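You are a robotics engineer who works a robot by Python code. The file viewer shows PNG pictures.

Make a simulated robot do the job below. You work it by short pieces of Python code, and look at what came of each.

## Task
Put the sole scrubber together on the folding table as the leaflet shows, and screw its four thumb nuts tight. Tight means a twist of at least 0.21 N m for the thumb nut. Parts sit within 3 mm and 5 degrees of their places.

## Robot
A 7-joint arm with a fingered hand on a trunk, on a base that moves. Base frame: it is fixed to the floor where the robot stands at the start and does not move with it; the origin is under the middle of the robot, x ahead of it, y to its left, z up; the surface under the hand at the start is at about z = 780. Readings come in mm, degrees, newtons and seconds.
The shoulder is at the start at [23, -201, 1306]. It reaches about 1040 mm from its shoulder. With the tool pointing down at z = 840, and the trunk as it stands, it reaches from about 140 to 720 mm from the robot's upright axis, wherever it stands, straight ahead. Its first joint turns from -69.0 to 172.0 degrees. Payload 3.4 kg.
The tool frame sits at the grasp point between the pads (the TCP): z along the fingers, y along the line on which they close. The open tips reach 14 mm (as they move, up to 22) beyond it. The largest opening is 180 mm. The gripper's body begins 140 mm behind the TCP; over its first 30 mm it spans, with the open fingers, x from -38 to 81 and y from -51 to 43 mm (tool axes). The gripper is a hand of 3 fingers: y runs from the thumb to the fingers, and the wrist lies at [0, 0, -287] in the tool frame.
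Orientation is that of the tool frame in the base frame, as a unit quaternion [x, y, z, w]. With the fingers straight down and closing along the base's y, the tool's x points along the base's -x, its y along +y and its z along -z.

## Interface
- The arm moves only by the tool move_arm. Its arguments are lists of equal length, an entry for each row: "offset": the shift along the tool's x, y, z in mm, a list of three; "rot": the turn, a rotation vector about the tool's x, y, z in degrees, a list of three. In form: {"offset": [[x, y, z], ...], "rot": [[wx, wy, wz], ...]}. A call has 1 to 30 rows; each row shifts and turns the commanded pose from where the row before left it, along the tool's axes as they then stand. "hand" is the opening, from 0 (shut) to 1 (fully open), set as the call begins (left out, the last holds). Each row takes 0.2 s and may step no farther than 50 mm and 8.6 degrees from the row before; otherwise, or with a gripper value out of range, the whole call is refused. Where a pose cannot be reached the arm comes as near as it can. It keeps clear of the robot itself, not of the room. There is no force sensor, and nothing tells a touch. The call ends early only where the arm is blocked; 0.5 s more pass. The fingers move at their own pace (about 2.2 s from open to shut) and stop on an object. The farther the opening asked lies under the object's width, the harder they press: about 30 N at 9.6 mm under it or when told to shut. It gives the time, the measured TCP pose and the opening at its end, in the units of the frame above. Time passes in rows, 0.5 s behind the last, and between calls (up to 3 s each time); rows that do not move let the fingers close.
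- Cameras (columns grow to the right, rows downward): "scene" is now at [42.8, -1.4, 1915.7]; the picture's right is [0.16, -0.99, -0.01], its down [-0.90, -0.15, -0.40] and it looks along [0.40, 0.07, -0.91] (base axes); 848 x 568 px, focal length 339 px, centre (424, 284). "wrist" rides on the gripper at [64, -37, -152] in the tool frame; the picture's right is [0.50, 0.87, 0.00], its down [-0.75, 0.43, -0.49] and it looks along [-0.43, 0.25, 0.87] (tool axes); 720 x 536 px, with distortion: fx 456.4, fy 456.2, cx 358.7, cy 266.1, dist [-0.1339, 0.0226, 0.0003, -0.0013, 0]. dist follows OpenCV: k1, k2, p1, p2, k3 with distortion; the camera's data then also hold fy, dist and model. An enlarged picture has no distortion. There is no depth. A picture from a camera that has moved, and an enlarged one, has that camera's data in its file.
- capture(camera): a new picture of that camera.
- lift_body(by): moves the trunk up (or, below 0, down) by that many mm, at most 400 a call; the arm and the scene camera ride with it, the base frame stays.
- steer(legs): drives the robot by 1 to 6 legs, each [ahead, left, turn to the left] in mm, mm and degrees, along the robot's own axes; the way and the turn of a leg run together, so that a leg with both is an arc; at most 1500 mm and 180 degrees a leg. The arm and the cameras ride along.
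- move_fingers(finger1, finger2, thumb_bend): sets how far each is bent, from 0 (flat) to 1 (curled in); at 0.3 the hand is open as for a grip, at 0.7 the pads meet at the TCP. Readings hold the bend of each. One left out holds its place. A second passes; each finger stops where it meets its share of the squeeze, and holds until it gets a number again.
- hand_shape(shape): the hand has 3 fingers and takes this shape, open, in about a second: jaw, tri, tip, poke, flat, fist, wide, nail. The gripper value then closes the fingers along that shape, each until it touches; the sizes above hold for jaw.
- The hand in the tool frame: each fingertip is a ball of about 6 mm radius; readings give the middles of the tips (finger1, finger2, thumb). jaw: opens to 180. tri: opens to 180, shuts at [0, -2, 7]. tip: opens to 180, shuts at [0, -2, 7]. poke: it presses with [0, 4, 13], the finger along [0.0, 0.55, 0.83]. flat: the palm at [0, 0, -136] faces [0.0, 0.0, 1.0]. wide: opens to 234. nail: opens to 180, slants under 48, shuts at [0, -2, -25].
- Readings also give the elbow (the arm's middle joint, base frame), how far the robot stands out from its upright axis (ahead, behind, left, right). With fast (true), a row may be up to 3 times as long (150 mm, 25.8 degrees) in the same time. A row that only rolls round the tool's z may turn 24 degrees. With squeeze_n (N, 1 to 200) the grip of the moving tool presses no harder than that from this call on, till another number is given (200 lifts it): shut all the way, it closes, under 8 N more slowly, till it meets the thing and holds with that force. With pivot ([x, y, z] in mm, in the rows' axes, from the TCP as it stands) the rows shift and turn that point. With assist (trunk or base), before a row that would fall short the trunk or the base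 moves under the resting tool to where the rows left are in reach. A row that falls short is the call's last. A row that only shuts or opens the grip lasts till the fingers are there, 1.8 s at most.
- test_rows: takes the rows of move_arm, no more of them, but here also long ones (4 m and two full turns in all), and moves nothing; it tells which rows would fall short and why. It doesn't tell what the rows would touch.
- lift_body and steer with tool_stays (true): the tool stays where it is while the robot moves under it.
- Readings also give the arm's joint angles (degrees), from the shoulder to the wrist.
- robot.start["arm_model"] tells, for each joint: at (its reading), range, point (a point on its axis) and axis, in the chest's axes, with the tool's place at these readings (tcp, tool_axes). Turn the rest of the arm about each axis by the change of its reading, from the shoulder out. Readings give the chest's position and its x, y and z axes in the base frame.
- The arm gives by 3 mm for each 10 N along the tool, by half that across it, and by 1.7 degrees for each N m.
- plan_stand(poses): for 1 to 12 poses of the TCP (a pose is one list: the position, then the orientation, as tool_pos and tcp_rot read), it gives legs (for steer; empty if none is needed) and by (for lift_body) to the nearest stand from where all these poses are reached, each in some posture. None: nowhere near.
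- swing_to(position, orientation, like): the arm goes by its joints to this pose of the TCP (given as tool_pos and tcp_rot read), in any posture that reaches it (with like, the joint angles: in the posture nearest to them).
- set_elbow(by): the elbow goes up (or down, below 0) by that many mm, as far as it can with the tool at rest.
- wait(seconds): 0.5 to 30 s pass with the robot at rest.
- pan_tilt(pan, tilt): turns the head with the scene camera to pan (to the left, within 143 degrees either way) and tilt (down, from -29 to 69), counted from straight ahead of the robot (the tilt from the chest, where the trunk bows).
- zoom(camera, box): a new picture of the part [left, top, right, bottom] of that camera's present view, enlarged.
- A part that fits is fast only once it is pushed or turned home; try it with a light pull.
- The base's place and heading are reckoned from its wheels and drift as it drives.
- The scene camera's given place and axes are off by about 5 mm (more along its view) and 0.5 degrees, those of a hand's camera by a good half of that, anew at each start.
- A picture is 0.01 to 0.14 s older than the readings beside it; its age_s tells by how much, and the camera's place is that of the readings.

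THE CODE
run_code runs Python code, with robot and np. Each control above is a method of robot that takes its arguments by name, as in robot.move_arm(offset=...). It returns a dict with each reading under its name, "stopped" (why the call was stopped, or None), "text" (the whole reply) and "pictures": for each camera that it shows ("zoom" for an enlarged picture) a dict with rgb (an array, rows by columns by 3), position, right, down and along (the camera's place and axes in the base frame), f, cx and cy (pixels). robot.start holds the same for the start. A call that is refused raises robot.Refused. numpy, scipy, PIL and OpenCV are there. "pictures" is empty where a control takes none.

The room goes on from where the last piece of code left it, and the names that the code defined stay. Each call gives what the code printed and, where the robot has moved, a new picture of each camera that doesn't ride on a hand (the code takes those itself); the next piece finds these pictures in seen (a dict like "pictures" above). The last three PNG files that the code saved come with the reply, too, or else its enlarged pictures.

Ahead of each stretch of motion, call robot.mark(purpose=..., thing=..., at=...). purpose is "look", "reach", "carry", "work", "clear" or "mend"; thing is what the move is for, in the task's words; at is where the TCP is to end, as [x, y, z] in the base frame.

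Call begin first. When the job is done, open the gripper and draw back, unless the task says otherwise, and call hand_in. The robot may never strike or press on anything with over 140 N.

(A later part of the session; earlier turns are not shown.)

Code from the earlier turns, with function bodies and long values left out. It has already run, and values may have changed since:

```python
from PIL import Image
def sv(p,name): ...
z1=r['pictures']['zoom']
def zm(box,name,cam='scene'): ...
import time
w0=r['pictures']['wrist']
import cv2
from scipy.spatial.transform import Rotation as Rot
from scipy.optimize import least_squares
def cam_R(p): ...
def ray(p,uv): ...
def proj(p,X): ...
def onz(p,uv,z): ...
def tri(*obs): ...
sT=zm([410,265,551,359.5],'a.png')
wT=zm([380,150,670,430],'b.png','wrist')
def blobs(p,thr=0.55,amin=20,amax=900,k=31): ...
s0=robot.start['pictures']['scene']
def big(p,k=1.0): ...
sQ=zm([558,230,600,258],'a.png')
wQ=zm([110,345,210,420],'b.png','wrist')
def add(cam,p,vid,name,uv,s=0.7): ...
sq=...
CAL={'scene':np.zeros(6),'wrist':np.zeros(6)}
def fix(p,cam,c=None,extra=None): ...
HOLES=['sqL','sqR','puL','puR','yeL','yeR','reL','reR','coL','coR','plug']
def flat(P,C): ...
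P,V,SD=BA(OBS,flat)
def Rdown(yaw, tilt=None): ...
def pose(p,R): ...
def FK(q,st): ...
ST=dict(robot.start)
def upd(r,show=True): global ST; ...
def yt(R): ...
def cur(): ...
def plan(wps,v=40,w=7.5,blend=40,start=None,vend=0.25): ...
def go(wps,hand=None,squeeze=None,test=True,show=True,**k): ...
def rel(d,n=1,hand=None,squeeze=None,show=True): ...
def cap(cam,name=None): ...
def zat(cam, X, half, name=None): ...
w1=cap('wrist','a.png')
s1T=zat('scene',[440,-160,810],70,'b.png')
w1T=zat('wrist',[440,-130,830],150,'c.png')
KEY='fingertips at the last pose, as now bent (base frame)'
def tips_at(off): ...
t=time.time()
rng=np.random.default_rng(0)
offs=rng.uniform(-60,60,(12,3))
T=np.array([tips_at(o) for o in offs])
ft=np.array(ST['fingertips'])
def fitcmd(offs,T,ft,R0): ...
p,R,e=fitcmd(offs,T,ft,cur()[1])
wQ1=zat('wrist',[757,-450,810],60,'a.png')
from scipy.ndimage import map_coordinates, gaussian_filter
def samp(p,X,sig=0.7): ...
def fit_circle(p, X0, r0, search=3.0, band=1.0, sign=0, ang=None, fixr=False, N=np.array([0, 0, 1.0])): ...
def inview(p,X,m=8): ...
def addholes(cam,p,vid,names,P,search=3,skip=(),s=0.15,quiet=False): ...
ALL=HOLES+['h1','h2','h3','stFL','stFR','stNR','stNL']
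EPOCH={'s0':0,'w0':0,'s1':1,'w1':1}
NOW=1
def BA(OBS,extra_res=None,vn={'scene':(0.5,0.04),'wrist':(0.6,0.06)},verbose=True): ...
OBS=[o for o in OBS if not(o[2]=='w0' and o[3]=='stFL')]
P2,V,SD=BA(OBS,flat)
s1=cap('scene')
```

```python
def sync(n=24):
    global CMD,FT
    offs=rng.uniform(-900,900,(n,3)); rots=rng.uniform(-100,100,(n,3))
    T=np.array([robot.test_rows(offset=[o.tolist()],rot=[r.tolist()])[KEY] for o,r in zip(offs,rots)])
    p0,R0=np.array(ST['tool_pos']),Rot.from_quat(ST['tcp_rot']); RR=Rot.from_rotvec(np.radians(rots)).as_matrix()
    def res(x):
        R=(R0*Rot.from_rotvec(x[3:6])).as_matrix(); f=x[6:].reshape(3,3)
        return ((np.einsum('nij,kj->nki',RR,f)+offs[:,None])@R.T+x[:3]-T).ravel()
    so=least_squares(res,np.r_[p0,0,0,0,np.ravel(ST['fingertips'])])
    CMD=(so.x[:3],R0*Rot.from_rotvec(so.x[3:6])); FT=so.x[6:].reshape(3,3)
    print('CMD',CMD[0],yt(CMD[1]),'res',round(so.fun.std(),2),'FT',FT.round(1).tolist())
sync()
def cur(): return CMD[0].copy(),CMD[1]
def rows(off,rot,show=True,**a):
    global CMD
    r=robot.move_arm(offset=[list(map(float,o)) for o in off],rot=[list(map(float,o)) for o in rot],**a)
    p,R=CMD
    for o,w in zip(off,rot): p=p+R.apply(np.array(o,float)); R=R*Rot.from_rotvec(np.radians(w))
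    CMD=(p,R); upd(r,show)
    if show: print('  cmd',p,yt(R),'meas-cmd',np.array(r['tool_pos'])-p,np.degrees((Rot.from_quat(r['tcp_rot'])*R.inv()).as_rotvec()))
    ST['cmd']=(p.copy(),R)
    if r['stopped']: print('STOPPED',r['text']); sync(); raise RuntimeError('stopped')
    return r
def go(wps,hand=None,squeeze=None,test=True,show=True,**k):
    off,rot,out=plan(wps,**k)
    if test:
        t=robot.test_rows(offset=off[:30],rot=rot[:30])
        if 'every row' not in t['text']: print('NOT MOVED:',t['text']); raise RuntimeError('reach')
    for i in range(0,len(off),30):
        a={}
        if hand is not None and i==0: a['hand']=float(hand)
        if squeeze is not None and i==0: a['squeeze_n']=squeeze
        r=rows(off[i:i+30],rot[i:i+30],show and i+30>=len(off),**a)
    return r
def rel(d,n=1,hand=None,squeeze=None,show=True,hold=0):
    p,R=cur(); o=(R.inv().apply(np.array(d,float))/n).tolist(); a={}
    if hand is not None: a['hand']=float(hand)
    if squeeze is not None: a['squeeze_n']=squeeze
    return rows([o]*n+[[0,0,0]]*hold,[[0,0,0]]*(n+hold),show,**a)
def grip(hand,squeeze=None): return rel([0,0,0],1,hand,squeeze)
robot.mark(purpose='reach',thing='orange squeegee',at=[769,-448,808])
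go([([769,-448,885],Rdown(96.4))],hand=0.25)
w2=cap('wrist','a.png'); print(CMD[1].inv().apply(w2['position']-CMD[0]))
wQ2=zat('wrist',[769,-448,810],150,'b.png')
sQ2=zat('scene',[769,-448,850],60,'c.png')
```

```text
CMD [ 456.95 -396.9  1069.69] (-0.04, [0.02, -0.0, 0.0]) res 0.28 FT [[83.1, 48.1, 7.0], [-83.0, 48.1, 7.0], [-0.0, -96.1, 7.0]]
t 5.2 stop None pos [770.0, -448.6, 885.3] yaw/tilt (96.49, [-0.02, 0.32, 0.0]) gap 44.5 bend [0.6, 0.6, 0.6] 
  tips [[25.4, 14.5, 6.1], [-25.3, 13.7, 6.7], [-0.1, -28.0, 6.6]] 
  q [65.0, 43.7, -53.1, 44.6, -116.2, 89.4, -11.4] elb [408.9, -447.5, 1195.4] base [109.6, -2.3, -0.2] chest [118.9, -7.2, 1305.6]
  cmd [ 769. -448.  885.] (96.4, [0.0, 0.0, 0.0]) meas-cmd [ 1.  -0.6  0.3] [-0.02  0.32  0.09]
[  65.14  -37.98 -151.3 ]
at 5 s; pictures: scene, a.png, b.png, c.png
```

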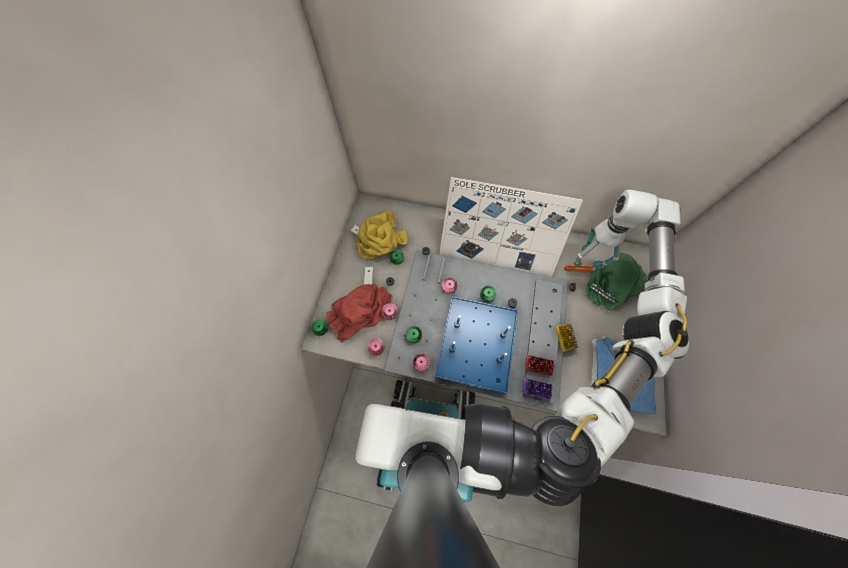

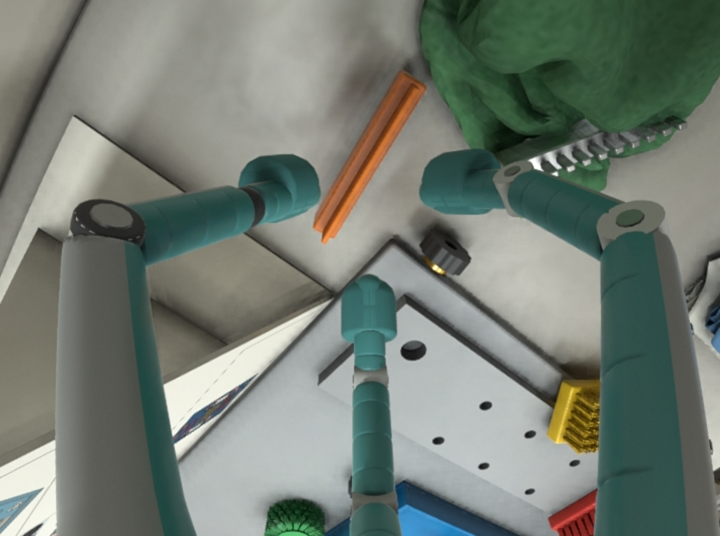

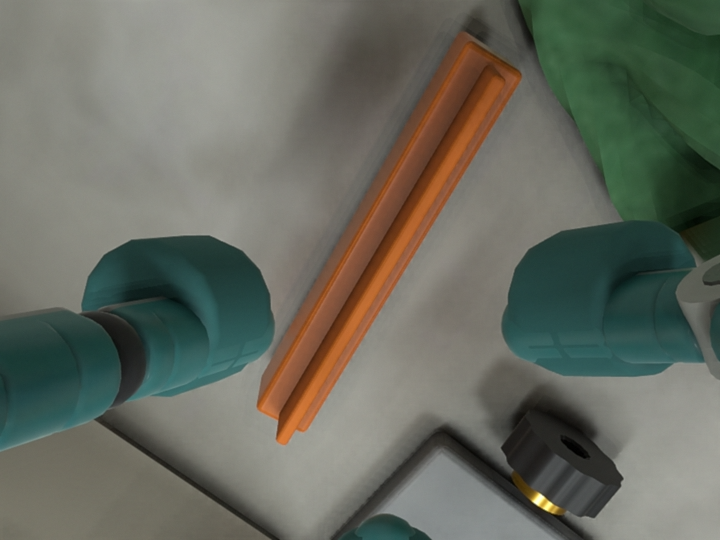

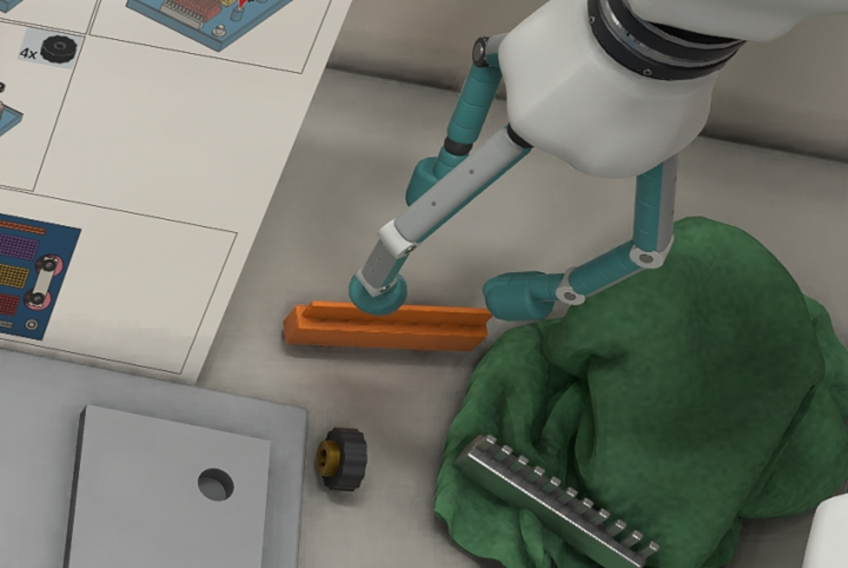

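```python
EPOCH.update({'s2':1,'w2':1})
addholes('wrist',w2,'w2',['h1','h2','h3'],P,search=6)
wH2=zm([380,320,610,500],'a.png','wrist')
OBS=[o for o in OBS if o[2]!='w2']
addholes('wrist',wH2,'w2',['h1','h2','h3'],P,search=6)
wQ2=zm([290,60,450,180],'b.png','wrist'); wQ2b=zm([280,170,400,260],'c.png','wrist')
def onplane(p,uv,X0,N):
    o,d=ray(p,uv); return o+d*((np.array(X0)-o)@N)/(d@N)
def totool(X,pose=None):
    p,R=pose or CMD; return R.inv().apply(np.array(X)-p)
e_r=np.array([.866,.5,0]); e_t=np.array([-.5,.866,0])
for nm,p,cam,uv,off in [('kn',w2,'wrist',(631,216),-9),('j2',w2,'wrist',(513,171),-7),('kn',sQ2,'scene',(648,257),9),('j2',sQ2,'scene',(570,295),7),('tip',sQ2,'scene',(495,300),0)]:
    X=totool(onplane(fix(p,cam),uv,CMD[0]+CMD[1].apply(e_t*off),CMD[1].apply(e_t))); print(nm,cam,X@e_r,X[2])
```

```text
w2 h1 [ 1.47 -6.62] 4.25 0.05 0.96 True
w2 h2 [ 1.81 -6.33] 4.34 0.05 0.94 True
w2 h3 [ 0.89 -6.45] 4.27 0.04 0.9 True
w2 h1 [ 1.37 -7.64] 4.68 0.06 1.0 True
w2 h2 [ 1.53 -7.37] 4.71 0.05 1.0 True
w2 h3 [ 0.61 -7.55] 4.72 0.05 1.0 True
kn wrist 65.52124579776036 -74.63714610613137
j2 wrist 55.273795022981055 -26.58903059204102
kn scene 61.64180169201696 -72.14581465266782
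j2 scene 50.82632122866596 -19.445718052741316
tip scene 29.89636643319158 20.237890562511897
at 5 s; pictures: a.png, b.png, c.png
```

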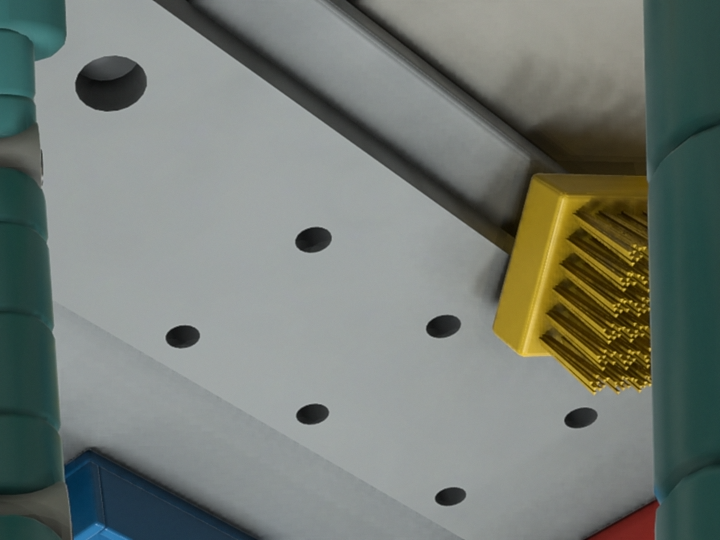

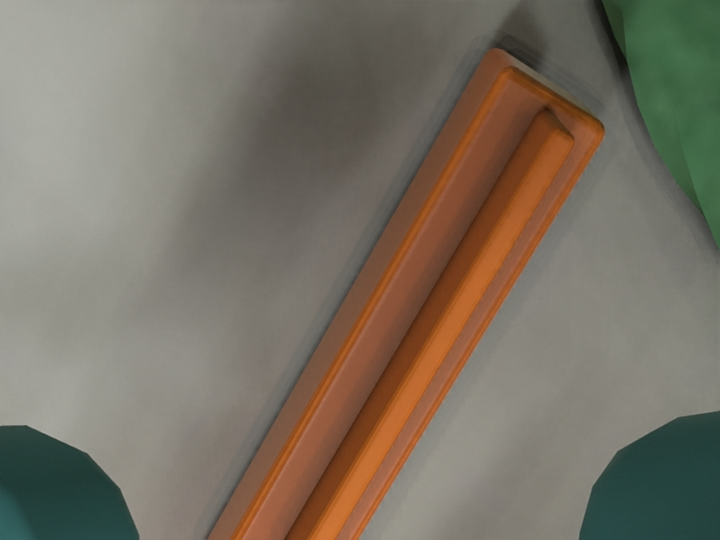

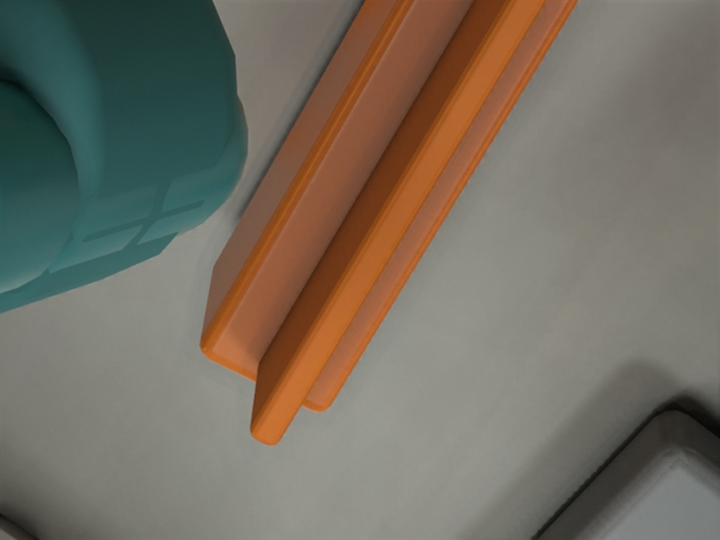

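```python
for k,a in dict(sqD=(607,125)).items(): add('wrist',wQ2,'w2',k,a,4)
for k,a in dict(sqC=(327,414),sqE=(275,447)).items(): add('wrist',wQ2b,'w2',k,a,5)
# more rack holes
rack={'h1':(680.1,269.9),'h2':(772.1,289.9),'h3':(692.0,158.8),'h4':(782.1,177.8),'h5':(701.5,68.5),'h6':(790,86.8)}
for k in('h4','h5','h6'): P[k]=onz(fix(s1T,'scene'),rack[k],P['h1'][2])
addholes('scene',s1T,'s1',['h4','h5','h6'],P,quiet=True)
Pw={k:P[k]+[1,-7.5,0] for k in rack}
addholes('wrist',wH2,'w2',['h4','h5','h6'],Pw,search=4)
addholes('wrist',w1,'w1',['h2','h3','h4','h5','h6'],P,search=3,s=0.25)
def flat(P,C):
    r=[]
    for g,s in((HOLES,0.2),(list(rack),0.2),(('stFL','stFR','stNR','stNL'),0.3)):
        z=np.array([P[k][2] for k in g if k in P]); r+=list((z-z.mean())/s)
    return np.array(r)
P2,V,SD=BA(OBS,flat); P.update(P2)
for k in P2: print(k,P[k],SD[k])
print(V)
zt=(P['sqC'][2]+P['sqD'][2])/2
cs=[onz(fix(p,'wrist',extra=V['w2']),uv,zt) for p,uv in((wQ2,(607,125)),(wQ2,(506,63)),(wQ2b,(199,352)),(wQ2b,(327,414)))]
print(np.array(cs),np.mean(cs,0))
```

```text
w2 h4 [-0.1   0.76] 4.76 0.03 1.0 True
w2 h5 [-0.77  0.49] 4.76 0.03 1.0 True
w2 h6 [-0.67  0.81] 4.78 0.04 1.0 True
w1 h2 [-0.27 -0.06] 4.45 0.03 1.0 True
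w1 h3 [-0.28 -0.31] 4.41 0.01 1.0 True
w1 h4 [-0.03  0.29] 4.41 0.02 1.0 True
w1 h5 [-0.06  0.05] 4.41 0.02 1.0 True
w1 h6 [-0.27  0.28] 4.43 0.04 1.0 True
cost 14.3 n 250
CAL {'scene': array([-0.48,  4.03, -4.39,  0.5 ,  0.42, -0.37]), 'wrist': array([-5.21, -0.1 , -0.52,  0.13, -0.22, -0.45])} 
 sd [3.17 2.69 5.05 0.09 0.14 0.26 1.51 2.06 3.09 0.08 0.15 0.25] epochs [-1.98 -0.57 -0.05]
coL [323.84 -84.24 804.73] [1.97 1.77 3.89]
coR [ 320.56 -134.11  804.74] [1.85 1.7  3.88]
h1 [ 472.83 -299.41  800.97] [1.06 1.03 3.84]
h2 [ 469.54 -349.32  800.88] [1.09 1.1  3.83]
h3 [ 537.6  -303.73  801.02] [0.88 0.82 3.83]
h4 [ 534.34 -353.65  800.95] [0.92 0.9  3.83]
h5 [ 592.38 -307.36  801.04] [0.76 0.71 3.83]
h6 [ 589.11 -357.19  801.  ] [0.81 0.79 3.83]
plug [ 328.55 -193.74  804.68] [1.69 1.61 3.88]
puL [511.29 -96.6  804.66] [1.39 1.17 3.89]
puR [ 507.97 -146.44  804.69] [1.23 1.05 3.88]
reL [371.72 -87.41 804.69] [1.8  1.59 3.89]
reR [ 368.41 -137.27  804.73] [1.67 1.51 3.88]
sqA [ 759.1  -406.99  789.19] [1.71 1.1  4.17]
sqB [ 768.84 -500.55  789.13] [2.13 1.41 4.27]
sqC [ 759.99 -406.93  805.82] [1.08 1.06 3.91]
sqD [ 770.69 -501.28  805.46] [1.4  1.36 3.94]
sqE [ 766.25 -407.87  821.99] [1.11 1.08 3.87]
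sqL [559.18 -99.76 804.67] [1.29 1.09 3.89]
sqR [ 555.86 -149.58  804.72] [1.12 0.95 3.89]
stFL [486.85 -42.03 906.51] [1.67 1.37 3.71]
stFR [ 476.51 -197.59  906.52] [1.17 1.01 3.69]
stNL [403.08 -36.53 906.48] [1.89 1.59 3.71]
stNR [ 392.77 -192.11  906.49] [1.45 1.31 3.69]
yeL [441.51 -92.   804.69] [1.58 1.36 3.89]
yeR [ 438.2  -141.88  804.73] [1.43 1.26 3.88]
{'s0': array([ 0.09, -0.01, -0.05,  0.02, -0.  ,  0.02]), 's1': array([-0.09,  0.04,  0.04, -0.02,  0.01, -0.02]), 'w0': array([ 0.11, -0.09,  0.34,  0.  ,  0.  , -0.04]), 'w1': array([-0.17, -0.  , -0.25, -0.01,  0.02,  0.01]), 'w2': array([-0.09,  0.09, -0.1 ,  0.01, -0.03,  0.02])}
[[ 770.77 -501.42  805.64]
 [ 783.92 -499.74  805.64]
 [ 773.43 -405.24  805.64]
 [ 760.03 -406.93  805.64]] [ 772.04 -453.33  805.64]
at 5 s; pictures: none, as the robot has not moved
```

```python
def draw(p,cam,pts=(),circ=(),name=None,extra=None,col=(255,0,0),segs=()):
    q=fix(p,cam,extra=extra) if cam else p; im=p['rgb'].copy()
    for X in pts:
        u,v=proj(q,X); cv2.circle(im,(int(u*16),int(v*16)),32,col,-1,cv2.LINE_AA,4)
    for X,r in circ:
        d=X-q['position']; d=d/np.linalg.norm(d); e1=np.cross(d,[0.3,1,0.1]); e1/=np.linalg.norm(e1); e2=np.cross(d,e1); a=np.linspace(0,6.283,40)
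        uv=proj(q,X+r*(np.cos(a)[:,None]*e1+np.sin(a)[:,None]*e2)); cv2.polylines(im,[(uv*16).astype(np.int32)],True,col,1,cv2.LINE_AA,4)
    for s in segs:
        uv=proj(q,np.array(s)); cv2.polylines(im,[(uv*16).astype(np.int32)],False,col,1,cv2.LINE_AA,4)
    if name: Image.fromarray(im).save(name)
    return im
sync()
TW=CMD[0]+CMD[1].apply(FT)
wF=zm([270,140,470,310],'a.png','wrist'); draw(wF,'wrist',TW,[(X,6) for X in TW],'a.png')
sF=zat('scene',TW.mean(0),25); draw(sF,'scene',TW,[(X,6) for X in TW],'b.png')
# rim: far right corner top
print('rim FR',tri((fix(s1T,'scene'),(587,79)),(fix(w1T,'wrist'),(39,376)),(fix(wH2,'wrist'),(103,527))))
print('rim FR2',tri((fix(sT,'scene'),(659,95)),(fix(wT,'wrist'),(82,377))))
print('rim FL',tri((fix(sT,'scene'),(278,18)),(fix(wT,'wrist'),(339,510))))
```

```text
CMD [ 769.06 -448.16  885.38] (96.36, [0.02, 0.0, 0.0]) res 0.28 FT [[25.1, 14.9, 7.1], [-25.2, 14.0, 7.0], [0.0, -28.0, 7.0]]
rim FR (array([ 570.13, -240.48,  816.09]), [0.18, 0.96, 1.02])
rim FR2 (array([ 569.24, -241.29,  814.16]), [0.46, 0.46])
rim FL (array([584.57, -13.11, 814.1 ]), [0.25, 0.25])
at 5 s; pictures: scene, a.png, b.png
```

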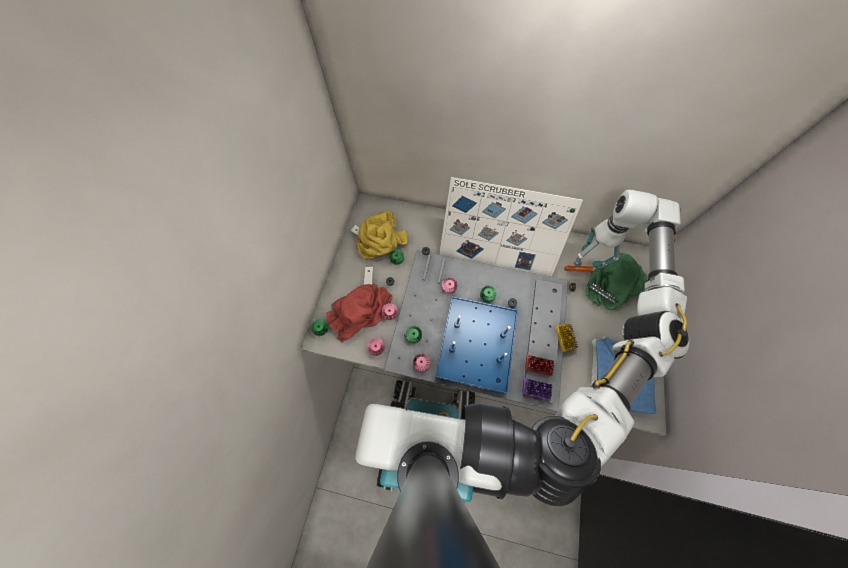

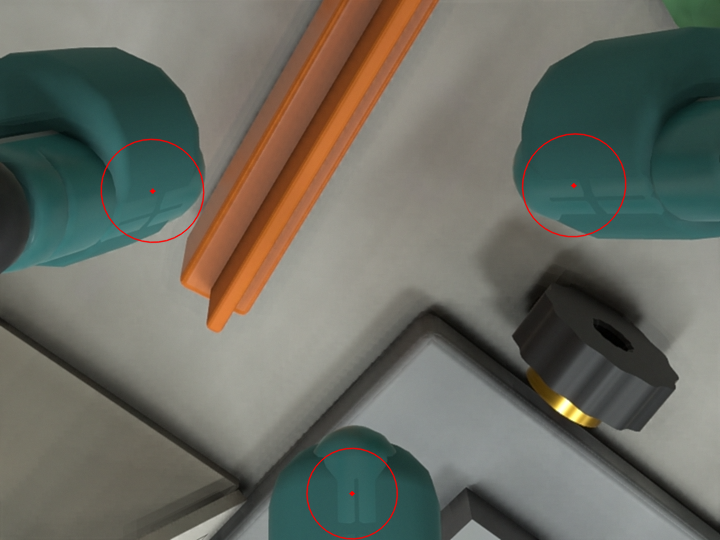

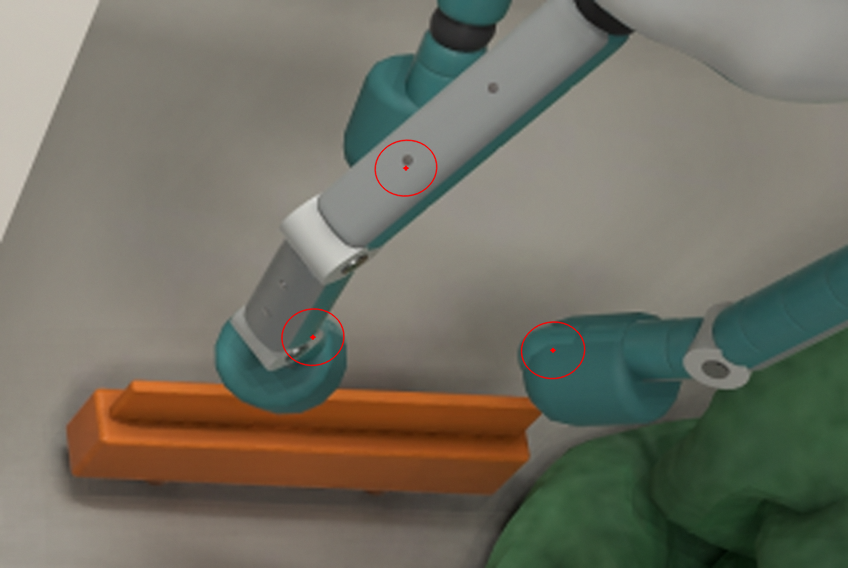

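```python
th=np.radians(29.42); RN=np.array([[.5,.8660,0],[-np.cos(th)*.866,np.cos(th)*.5,-np.sin(th)],[-np.sin(th)*.866,np.sin(th)*.5,np.cos(th)]]); PN=np.array([64.1,-37.,-152.])
def toolof(w):
    R=Rot.from_matrix(cam_R(w).T@RN); return np.array(w['position'])-R.apply(PN),R
def intool(p):
    q={k:v for k,v in p.items()}; q['position']=PN; q['right'],q['down'],q['along']=RN; return q
for w in (w0,w1,w2): print(toolof(w)[0],yt(toolof(w)[1]))
def fit2d(pts):
    pts=np.array(pts,float); so=least_squares(lambda x:np.linalg.norm(pts-x[:2],axis=1)-x[2],np.r_[pts.mean(0),40]); return so.x
TIPOBS=[(intool(wF),FT[0].copy(),(564.5,174),39),(intool(wF),FT[1].copy(),(354,470),39),(intool(wF),FT[2].copy(),(154,178),39)]
def tipres(C):
    r=[]
    for q,f,uv,sl in TIPOBS:
        er=np.r_[f[:2]/np.linalg.norm(f[:2]),0]; d=-er*np.sin(np.radians(sl))+np.array([0,0,np.cos(np.radians(sl))])
        r+=list((proj(fix(q,'wrist',C['wrist']),f+1.0*d)-uv)/6)
    return np.array(r)
def extra(P,C): return np.r_[flat(P,C),tipres(C)]
P2,V,SD=BA(OBS,extra); P.update(P2); print(tipres(CAL))
for k in ('sqL','sqR','coL','h1','stFL','sqA','sqC','sqD','sqE'): print(k,P[k],SD[k])
zt=(P['sqC'][2]+P['sqD'][2])/2
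cs=np.array([onz(fix(p,'wrist'),uv,zt) for p,uv in((wQ2,(607,125)),(wQ2,(506,63)),(wQ2b,(199,352)),(wQ2b,(327,414)))])
d=cs[3]+cs[2]-cs[0]-cs[1]; print(cs,cs.mean(0),np.degrees(np.arctan2(d[1],d[0])))
```

```text
[ 346.14 -398.1  1069.  ] (0.01, [0.03, 0.02, 0.0])
[ 458.17 -397.36 1067.95] (-0.11, [0.14, 0.04, 0.0])
[ 769.29 -448.95  884.52] (96.4, [-0.01, 0.3, 0.0])
cost 14.9 n 256
CAL {'scene': array([-0.83,  3.25, -4.38,  0.49,  0.39, -0.45]), 'wrist': array([-4.68,  0.5 , -1.2 ,  0.13, -0.18, -0.52])} 
 sd [2.6  2.17 4.   0.09 0.12 0.19 0.6  0.54 1.96 0.08 0.1  0.18] epochs [-2.06 -0.71 -0.05]
[ 0.05 -0.31 -0.5   0.5   0.58 -0.04]
sqL [559.48 -99.76 805.85] [1.13 0.99 1.63]
sqR [ 556.09 -149.54  805.91] [1.   0.88 1.62]
coL [324.35 -83.9  805.91] [1.5  1.36 1.62]
h1 [ 472.9  -299.12  802.14] [0.81 0.81 1.56]
stFL [487.28 -41.97 907.62] [1.38 1.16 1.65]
sqA [ 758.8  -407.07  790.37] [1.55 0.86 2.19]
sqC [ 759.68 -407.01  807.01] [0.78 0.82 1.63]
sqD [ 770.22 -501.3   806.65] [0.9  0.93 1.66]
sqE [ 765.93 -407.97  823.16] [0.81 0.83 1.63]
[[ 770.33 -501.53  806.83]
 [ 783.47 -499.88  806.83]
 [ 773.19 -405.53  806.83]
 [ 759.81 -407.2   806.83]] [ 771.7  -453.54  806.83] 96.29139893917034
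at 5 s; pictures: none, as the robot has not moved
```

```python
go([([767.2,-453.1,845],Rdown(96.3)),([767.2,-453.1,809.5],Rdown(96.3))],v=25,blend=15)
w3=cap('wrist'); print(toolof(w3)[0],yt(toolof(w3)[1]))
wz=zm([250,130,490,330],'a.png','wrist')
sz=zat('scene',[769,-453,810],28,'b.png')
```

```text
t 7.8 stop None pos [766.0, -454.0, 809.1] yaw/tilt (96.32, [0.16, 0.01, 0.0]) gap 44.5 bend [0.6, 0.6, 0.6] 
  tips [[25.4, 14.5, 6.1], [-25.3, 13.7, 6.7], [-0.1, -28.0, 6.6]] 
  q [60.7, 40.6, -53.4, 37.0, -116.1, 81.2, -15.3] elb [408.6, -434.8, 1170.2] base [109.6, -2.3, -0.2] chest [118.9, -7.1, 1305.5]
  cmd [ 767.2 -453.1  809.5] (96.3, [0.0, 0.0, 0.0]) meas-cmd [-1.2 -0.9 -0.4] [0.16 0.01 0.02]
[ 765.78 -453.03  810.01] (96.41, [0.23, -0.04, 0.0])
at 8 s; pictures: scene, a.png, b.png
```

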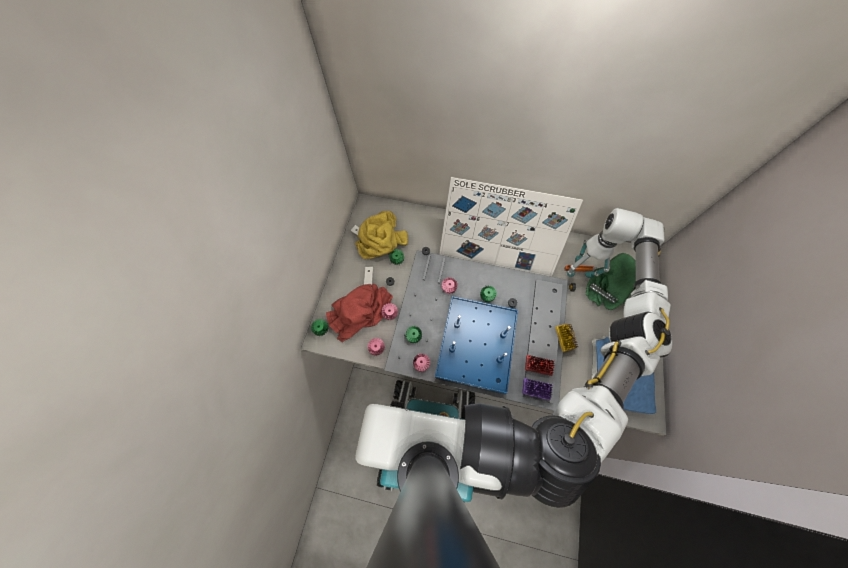

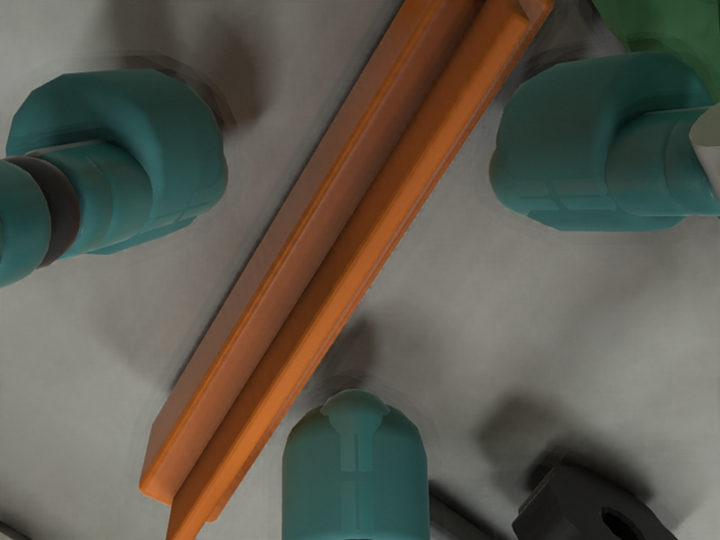

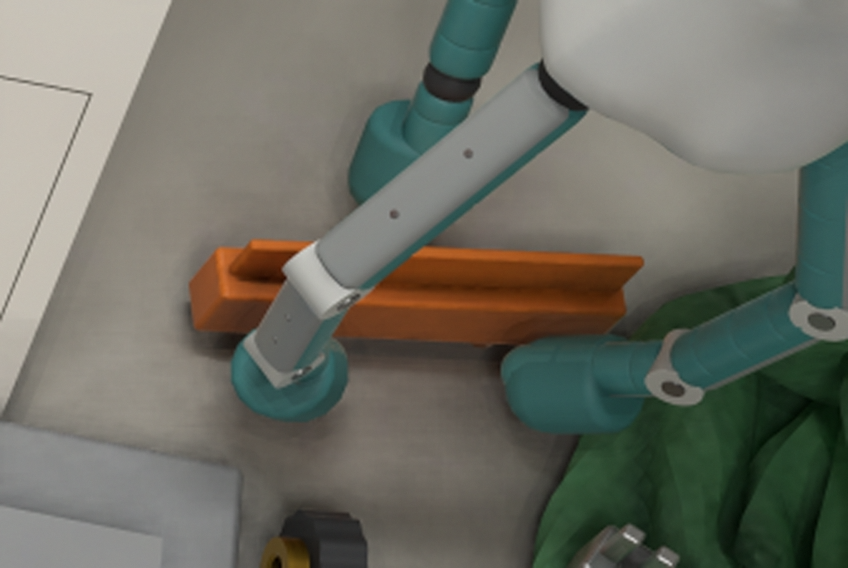

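```python
T3=toolof(w3)
cs=np.array([onz(fix(wz,'wrist'),uv,806.8) for uv in ((139,490),(215,523),(556,3))]); print(cs,[totool(c,T3) for c in cs])
rel([1.5,0,0],1,hand=0.17)
grip(0.0,15)
w4=cap('wrist'); print(toolof(w4)[0],yt(toolof(w4)[1]))
wz=zm([230,100,510,360],'a.png','wrist')
sz=zat('scene',[769,-453,810],28,'b.png')
```

```text
[[ 771.68 -403.41  806.8 ]
 [ 758.36 -405.03  806.8 ]
 [ 768.47 -499.19  806.8 ]] [array([-48.64, -11.39,   3.41]), array([-48.51,   2.02,   3.39]), array([46.19,  2.48,  3.03])]
t 8.6 stop None pos [771.0, -453.8, 809.0] yaw/tilt (96.32, [0.16, 0.01, 0.0]) gap 30.2 bend [0.67, 0.67, 0.63] 
  tips [[11.7, 8.3, 4.8], [-12.2, 7.6, 5.3], [-0.4, -16.6, 4.7]] 
  q [61.1, 40.1, -53.4, 36.2, -116.2, 81.1, -15.6] elb [414.2, -429.7, 1169.3] base [109.5, -2.3, -0.2] chest [118.9, -7.1, 1305.5]
  cmd [ 768.7 -453.1  809.5] (96.3, [0.0, 0.0, 0.0]) meas-cmd [ 2.3 -0.7 -0.5] [0.16 0.01 0.02]
t 10.6 stop None pos [771.0, -453.6, 808.9] yaw/tilt (96.49, [0.16, 0.01, 0.0]) gap 20.4 bend [0.71, 0.7, 0.63] 
  tips [[-0.8, 5.1, 6.2], [-7.7, 4.3, 4.2], [-0.4, -16.6, 4.7]] 
  q [61.0, 40.1, -53.4, 36.2, -116.2, 81.1, -15.6] elb [414.2, -429.7, 1169.3] base [109.6, -2.3, -0.2] chest [118.9, -7.1, 1305.5]
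  cmd [ 768.7 -453.1  809.5] (96.3, [0.0, 0.0, 0.0]) meas-cmd [ 2.3 -0.5 -0.6] [0.16 0.01 0.19]
[ 767.93 -452.5   808.3 ] (96.32, [0.14, -0.06, 0.0])
at 11 s; pictures: scene, a.png, b.png
```

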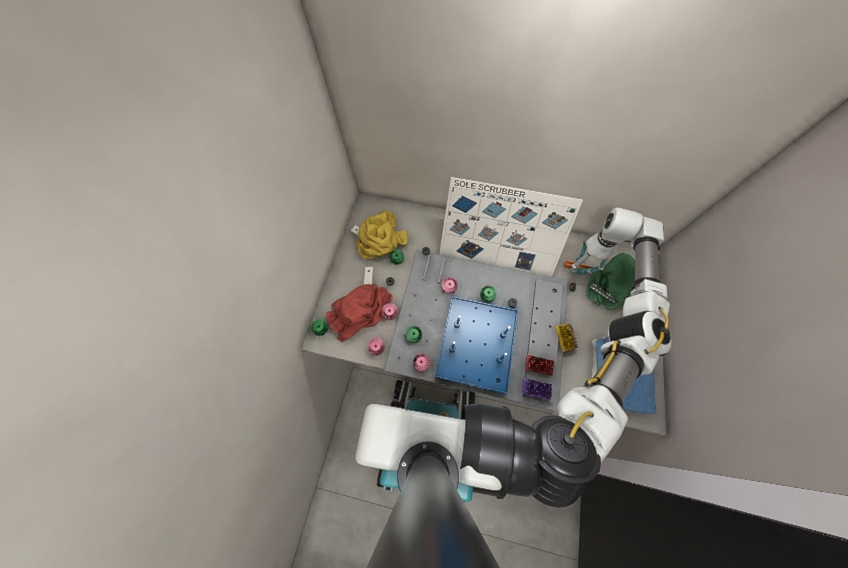

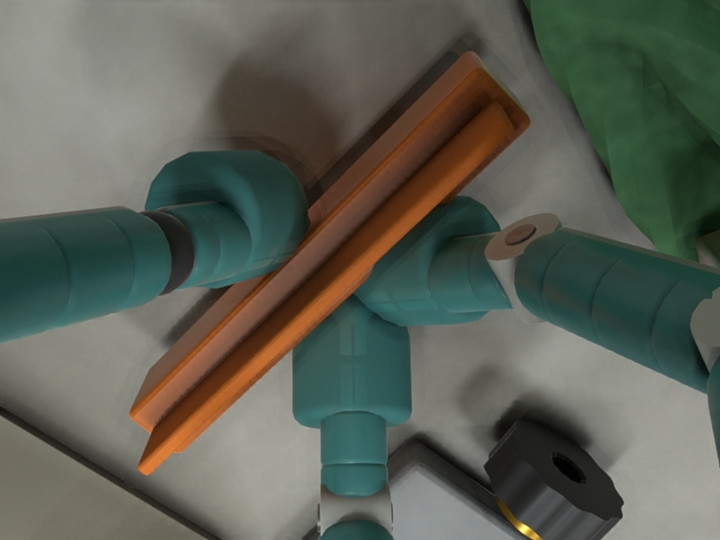

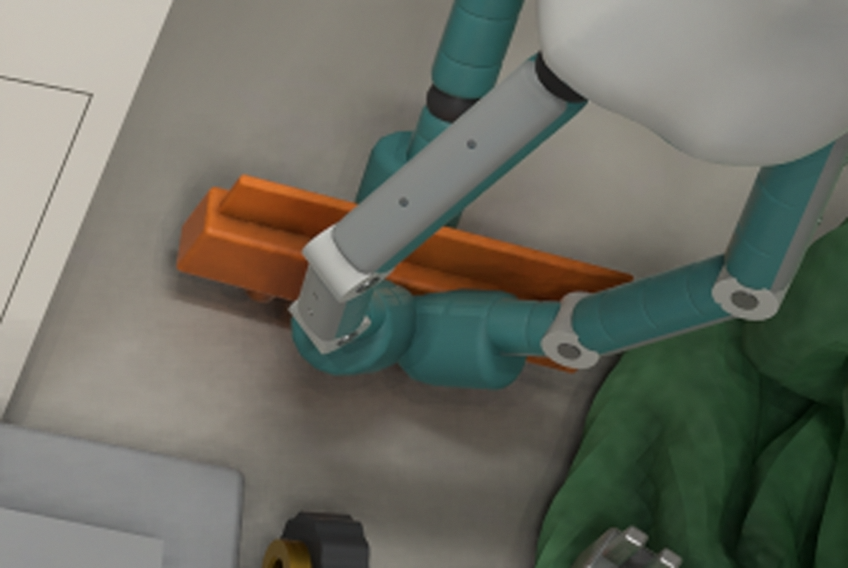

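```python
def box(c,h): return (np.array(c,float),np.array(h,float))
def box_edges(b,camo):
    c,h=b; E=[]
    for ax in range(3):
        o=[i for i in range(3) if i!=ax]
        for s1 in(-1,1):
            for s2 in(-1,1):
                v1=s1*(camo[o[0]]-c[o[0]])>h[o[0]]; v2=s2*(camo[o[1]]-c[o[1]])>h[o[1]]
                if not(v1 or v2): continue
                a=c.copy(); a[o[0]]+=s1*h[o[0]]; a[o[1]]+=s2*h[o[1]]; b2=a.copy(); a[ax]-=h[ax]; b2[ax]+=h[ax]
                E.append((a,b2,not(v1 and v2)))
    return E
def hidden(X,camo,boxes):
    d=camo-X; hid=np.zeros(len(X),bool)
    for c,h in boxes:
        t1=(c-h+0.05-X)/d; t2=(c+h-0.05-X)/d
        tn=np.minimum(t1,t2).max(1); tf=np.maximum(t1,t2).min(1); hid|=(tn<tf)&(tf>0)
    return hid
def model_pts(boxes,camo,step=1.5,sil=True,occ=(),trim=1.2):
    A=[];D=[]
    for b in boxes:
        for a,e,s in box_edges(b,camo):
            if sil and not s: continue
            L=np.linalg.norm(e-a)
            if L<2*trim+0.3: continue
            t=np.linspace(trim,L-trim,max(2,int(L/step)))/L; X=a+(e-a)*t[:,None]; k=~hidden(X,camo,list(boxes)+list(occ))
            A+=list(X[k]); D+=[(e-a)/L]*int(k.sum())
    return np.array(A),np.array(D)
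def drawm(p,cam,boxes,pose,name=None,col=(0,255,0),occ=()):
    q=fix(p,cam); camo=pose[1].inv().apply(q['position']-pose[0]); A,D=model_pts(boxes,camo,0.7,False,occ,0.0); im=p['rgb'].copy()
    for u,v in proj(q,pose[0]+pose[1].apply(A)): cv2.circle(im,(int(u*16),int(v*16)),10,col,-1,cv2.LINE_AA,4)
    if name: Image.fromarray(im).save(name)
    return im
def pnp(obs,pose,prior=None):
    # obs: (picture, cam, model point, uv, sigma)
    Q=[fix(o[0],o[1]) for o in obs]
    def res(x):
        R=Rot.from_rotvec(x[3:6])*pose[1]
        r=np.concatenate([(proj(q,pose[0]+x[:3]+R.apply(o[2]))-o[3])/o[4] for q,o in zip(Q,obs)])
        return r if prior is None else np.r_[r,x[:3]/prior[:3],np.degrees(x[3:6])/prior[3:]]
    so=least_squares(res,np.zeros(6),loss='soft_l1'); x=so.x
    print('pnp res',so.fun.round(1)); return (pose[0]+x[:3],Rot.from_rotvec(x[3:6])*pose[1])
def efit(views,boxes,pose,prior=(3,3,3,3,3,3),rng_mm=(1.5,0.8,0.5),sil=True,occ=(),maskf=None,verbose=True):
    pose0=pose; prior=np.array(prior,float)
    for rm in rng_mm:
        data=[]
        for p,cam,sg in views:
            q=fix(p,cam); camo=pose[1].inv().apply(q['position']-pose[0]); A,D=model_pts(boxes,camo,1.0,sil,occ)
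            uv=proj(q,pose[0]+pose[1].apply(A)); t=proj(q,pose[0]+pose[1].apply(A+0.1*D))-uv; n=np.stack([-t[:,1],t[:,0]],1); n/=np.linalg.norm(n,axis=1)[:,None]
            pm=q['f']/((pose[0]-q['position'])@q['along']); s=np.arange(-rm*pm-0.5,rm*pm+0.5,0.25); im=gaussian_filter(p['rgb'].astype(np.float32),(0.8,0.8,0))
            def S(o):
                U=uv[:,None]+n[:,None]*(s+o)[None,:,None]; return np.stack([map_coordinates(im[:,:,c],[U[...,1],U[...,0]],order=1,mode='nearest') for c in range(3)],-1)
            G=np.linalg.norm(S(0.8)-S(-0.8),axis=-1); i=(G*np.exp(-(s/(rm*pm+1))**2/2)).argmax(1); g=G[np.arange(len(i)),i]
            H,Wd=im.shape[:2]; k=(g>6)&(uv[:,0]>5)&(uv[:,0]<Wd-5)&(uv[:,1]>5)&(uv[:,1]<H-5)&(i>0)&(i<len(s)-1)
            f=p['rgb'].astype(int); teal=((f[...,1]-f[...,0]>18)&(f[...,2]-f[...,0]>16)&(abs(f[...,1]-f[...,2])<22)) if maskf is None else maskf(p)
            teal=cv2.dilate(cv2.morphologyEx(teal.astype(np.uint8),cv2.MORPH_OPEN,np.ones((3,3))),np.ones((9,9)))
            k&=teal[np.clip(uv[:,1].astype(int),0,H-1),np.clip(uv[:,0].astype(int),0,Wd-1)]==0
            data.append((q,A[k],(uv+n*s[i][:,None])[k],n[k],pm*sg/np.minimum(1,g[k]/25)))
        def res(x):
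            R=Rot.from_rotvec(np.radians(x[3:6]))*pose0[1]
            return np.concatenate([((np.atleast_2d(proj(q,pose0[0]+x[:3]+R.apply(A)))-U)*n).sum(1)/w for q,A,U,n,w in data]+[x/prior])
        x0=np.r_[pose[0]-pose0[0],np.degrees((pose[1]*pose0[1].inv()).as_rotvec())]
        so=least_squares(res,x0,loss='cauchy',f_scale=1.0); x=so.x; pose=(pose0[0]+x[:3],Rot.from_rotvec(np.radians(x[3:6]))*pose0[1])
    sd=np.sqrt(np.diag(np.linalg.pinv(so.jac.T@so.jac)))
    if verbose: print('efit n',[len(d[1]) for d in data],'med',np.median(abs(so.fun)).round(2),'shift',x,'sd',sd)
    return pose
def ypr(R):
    z=R.apply([0,0,1]); ax=np.cross([0,0,1],z); s=np.linalg.norm(ax); tv=ax/s*np.arctan2(s,z[2]) if s>1e-9 else np.zeros(3)
    x=(Rot.from_rotvec(-tv)*R).apply([1,0,0]); return round(float(np.degrees(np.arctan2(x[1],x[0]))),2),np.round(np.degrees(tv),2).tolist()
Rz=lambda a:Rot.from_euler('z',a,degrees=True)
SQ=[box([0,0,8.4],[47.7,6.8,8.4]),box([0,0,24.9],[46.2,1.9,8.1])]
p_sq0=(np.array([771.7,-453.5,790.2]),Rz(-83.7))
wQ2c=wQ2
p_sq0=efit([(wQ2,'wrist',0.2),(wQ2b,'wrist',0.2),(wQ1,'wrist',0.3),(sQ2,'scene',0.5)],SQ,p_sq0); print(p_sq0[0],ypr(p_sq0[1]))
drawm(wQ1,'wrist',SQ,p_sq0,'c.png')
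L,Wd_,H=47.5,6.7,16.7
p_sq=pnp([(wz,'wrist',[L,Wd_,0],(472,50),4),(wz,'wrist',[L,Wd_,H],(481,67),3),(wz,'wrist',[L,-Wd_,H],(532,124),3),(wz,'wrist',[-L,Wd_,H],(130,417),3),(wz,'wrist',[-46,0,33],(143,473),4),
 (sz,'scene',[-L,-Wd_,0],(179,270),8),(sz,'scene',[-L,Wd_,H],(210,189),8),(sz,'scene',[-46,1,33],(242,177),8),(sz,'scene',[46,1,33],(632,276),8)],p_sq0)
print(p_sq[0],ypr(p_sq[1]))
p_sq=efit([(wz,'wrist',0.2),(sz,'scene',0.6)],SQ,p_sq); print(p_sq[0],ypr(p_sq[1]))
drawm(wz,'wrist',SQ,p_sq,'a.png'); drawm(sz,'scene',SQ,p_sq,'b.png');
```

```text
efit n [235, 185, 290, 295] med 0.57 shift [ 0.19  0.67 -0.84  0.74 -2.32  0.  ] sd [0.03 0.04 0.05 0.08 0.09 0.04]
[ 771.89 -452.83  789.36] (-83.7, [0.74, -2.32, 0.0])
pnp res [ 0.   0.1  0.1 -0.4  1.  -0.5 -0.3 -0.1 -0.5  1.3 -1.   0.2 -0.8  0.2 -1.  -0.  -0.6  0.1]
[ 773.43 -448.08  791.11] (-97.64, [1.16, 4.14, -0.0])
efit n [334, 151] med 0.25 shift [ 0.97  0.73 -0.04 -0.42 -1.21 -0.12] sd [0.03 0.05 0.08 0.12 0.07 0.04]
[ 774.4  -447.35  791.07] (-97.76, [0.75, 2.93, -0.0])
at 11 s; pictures: c.png, a.png, b.png
```

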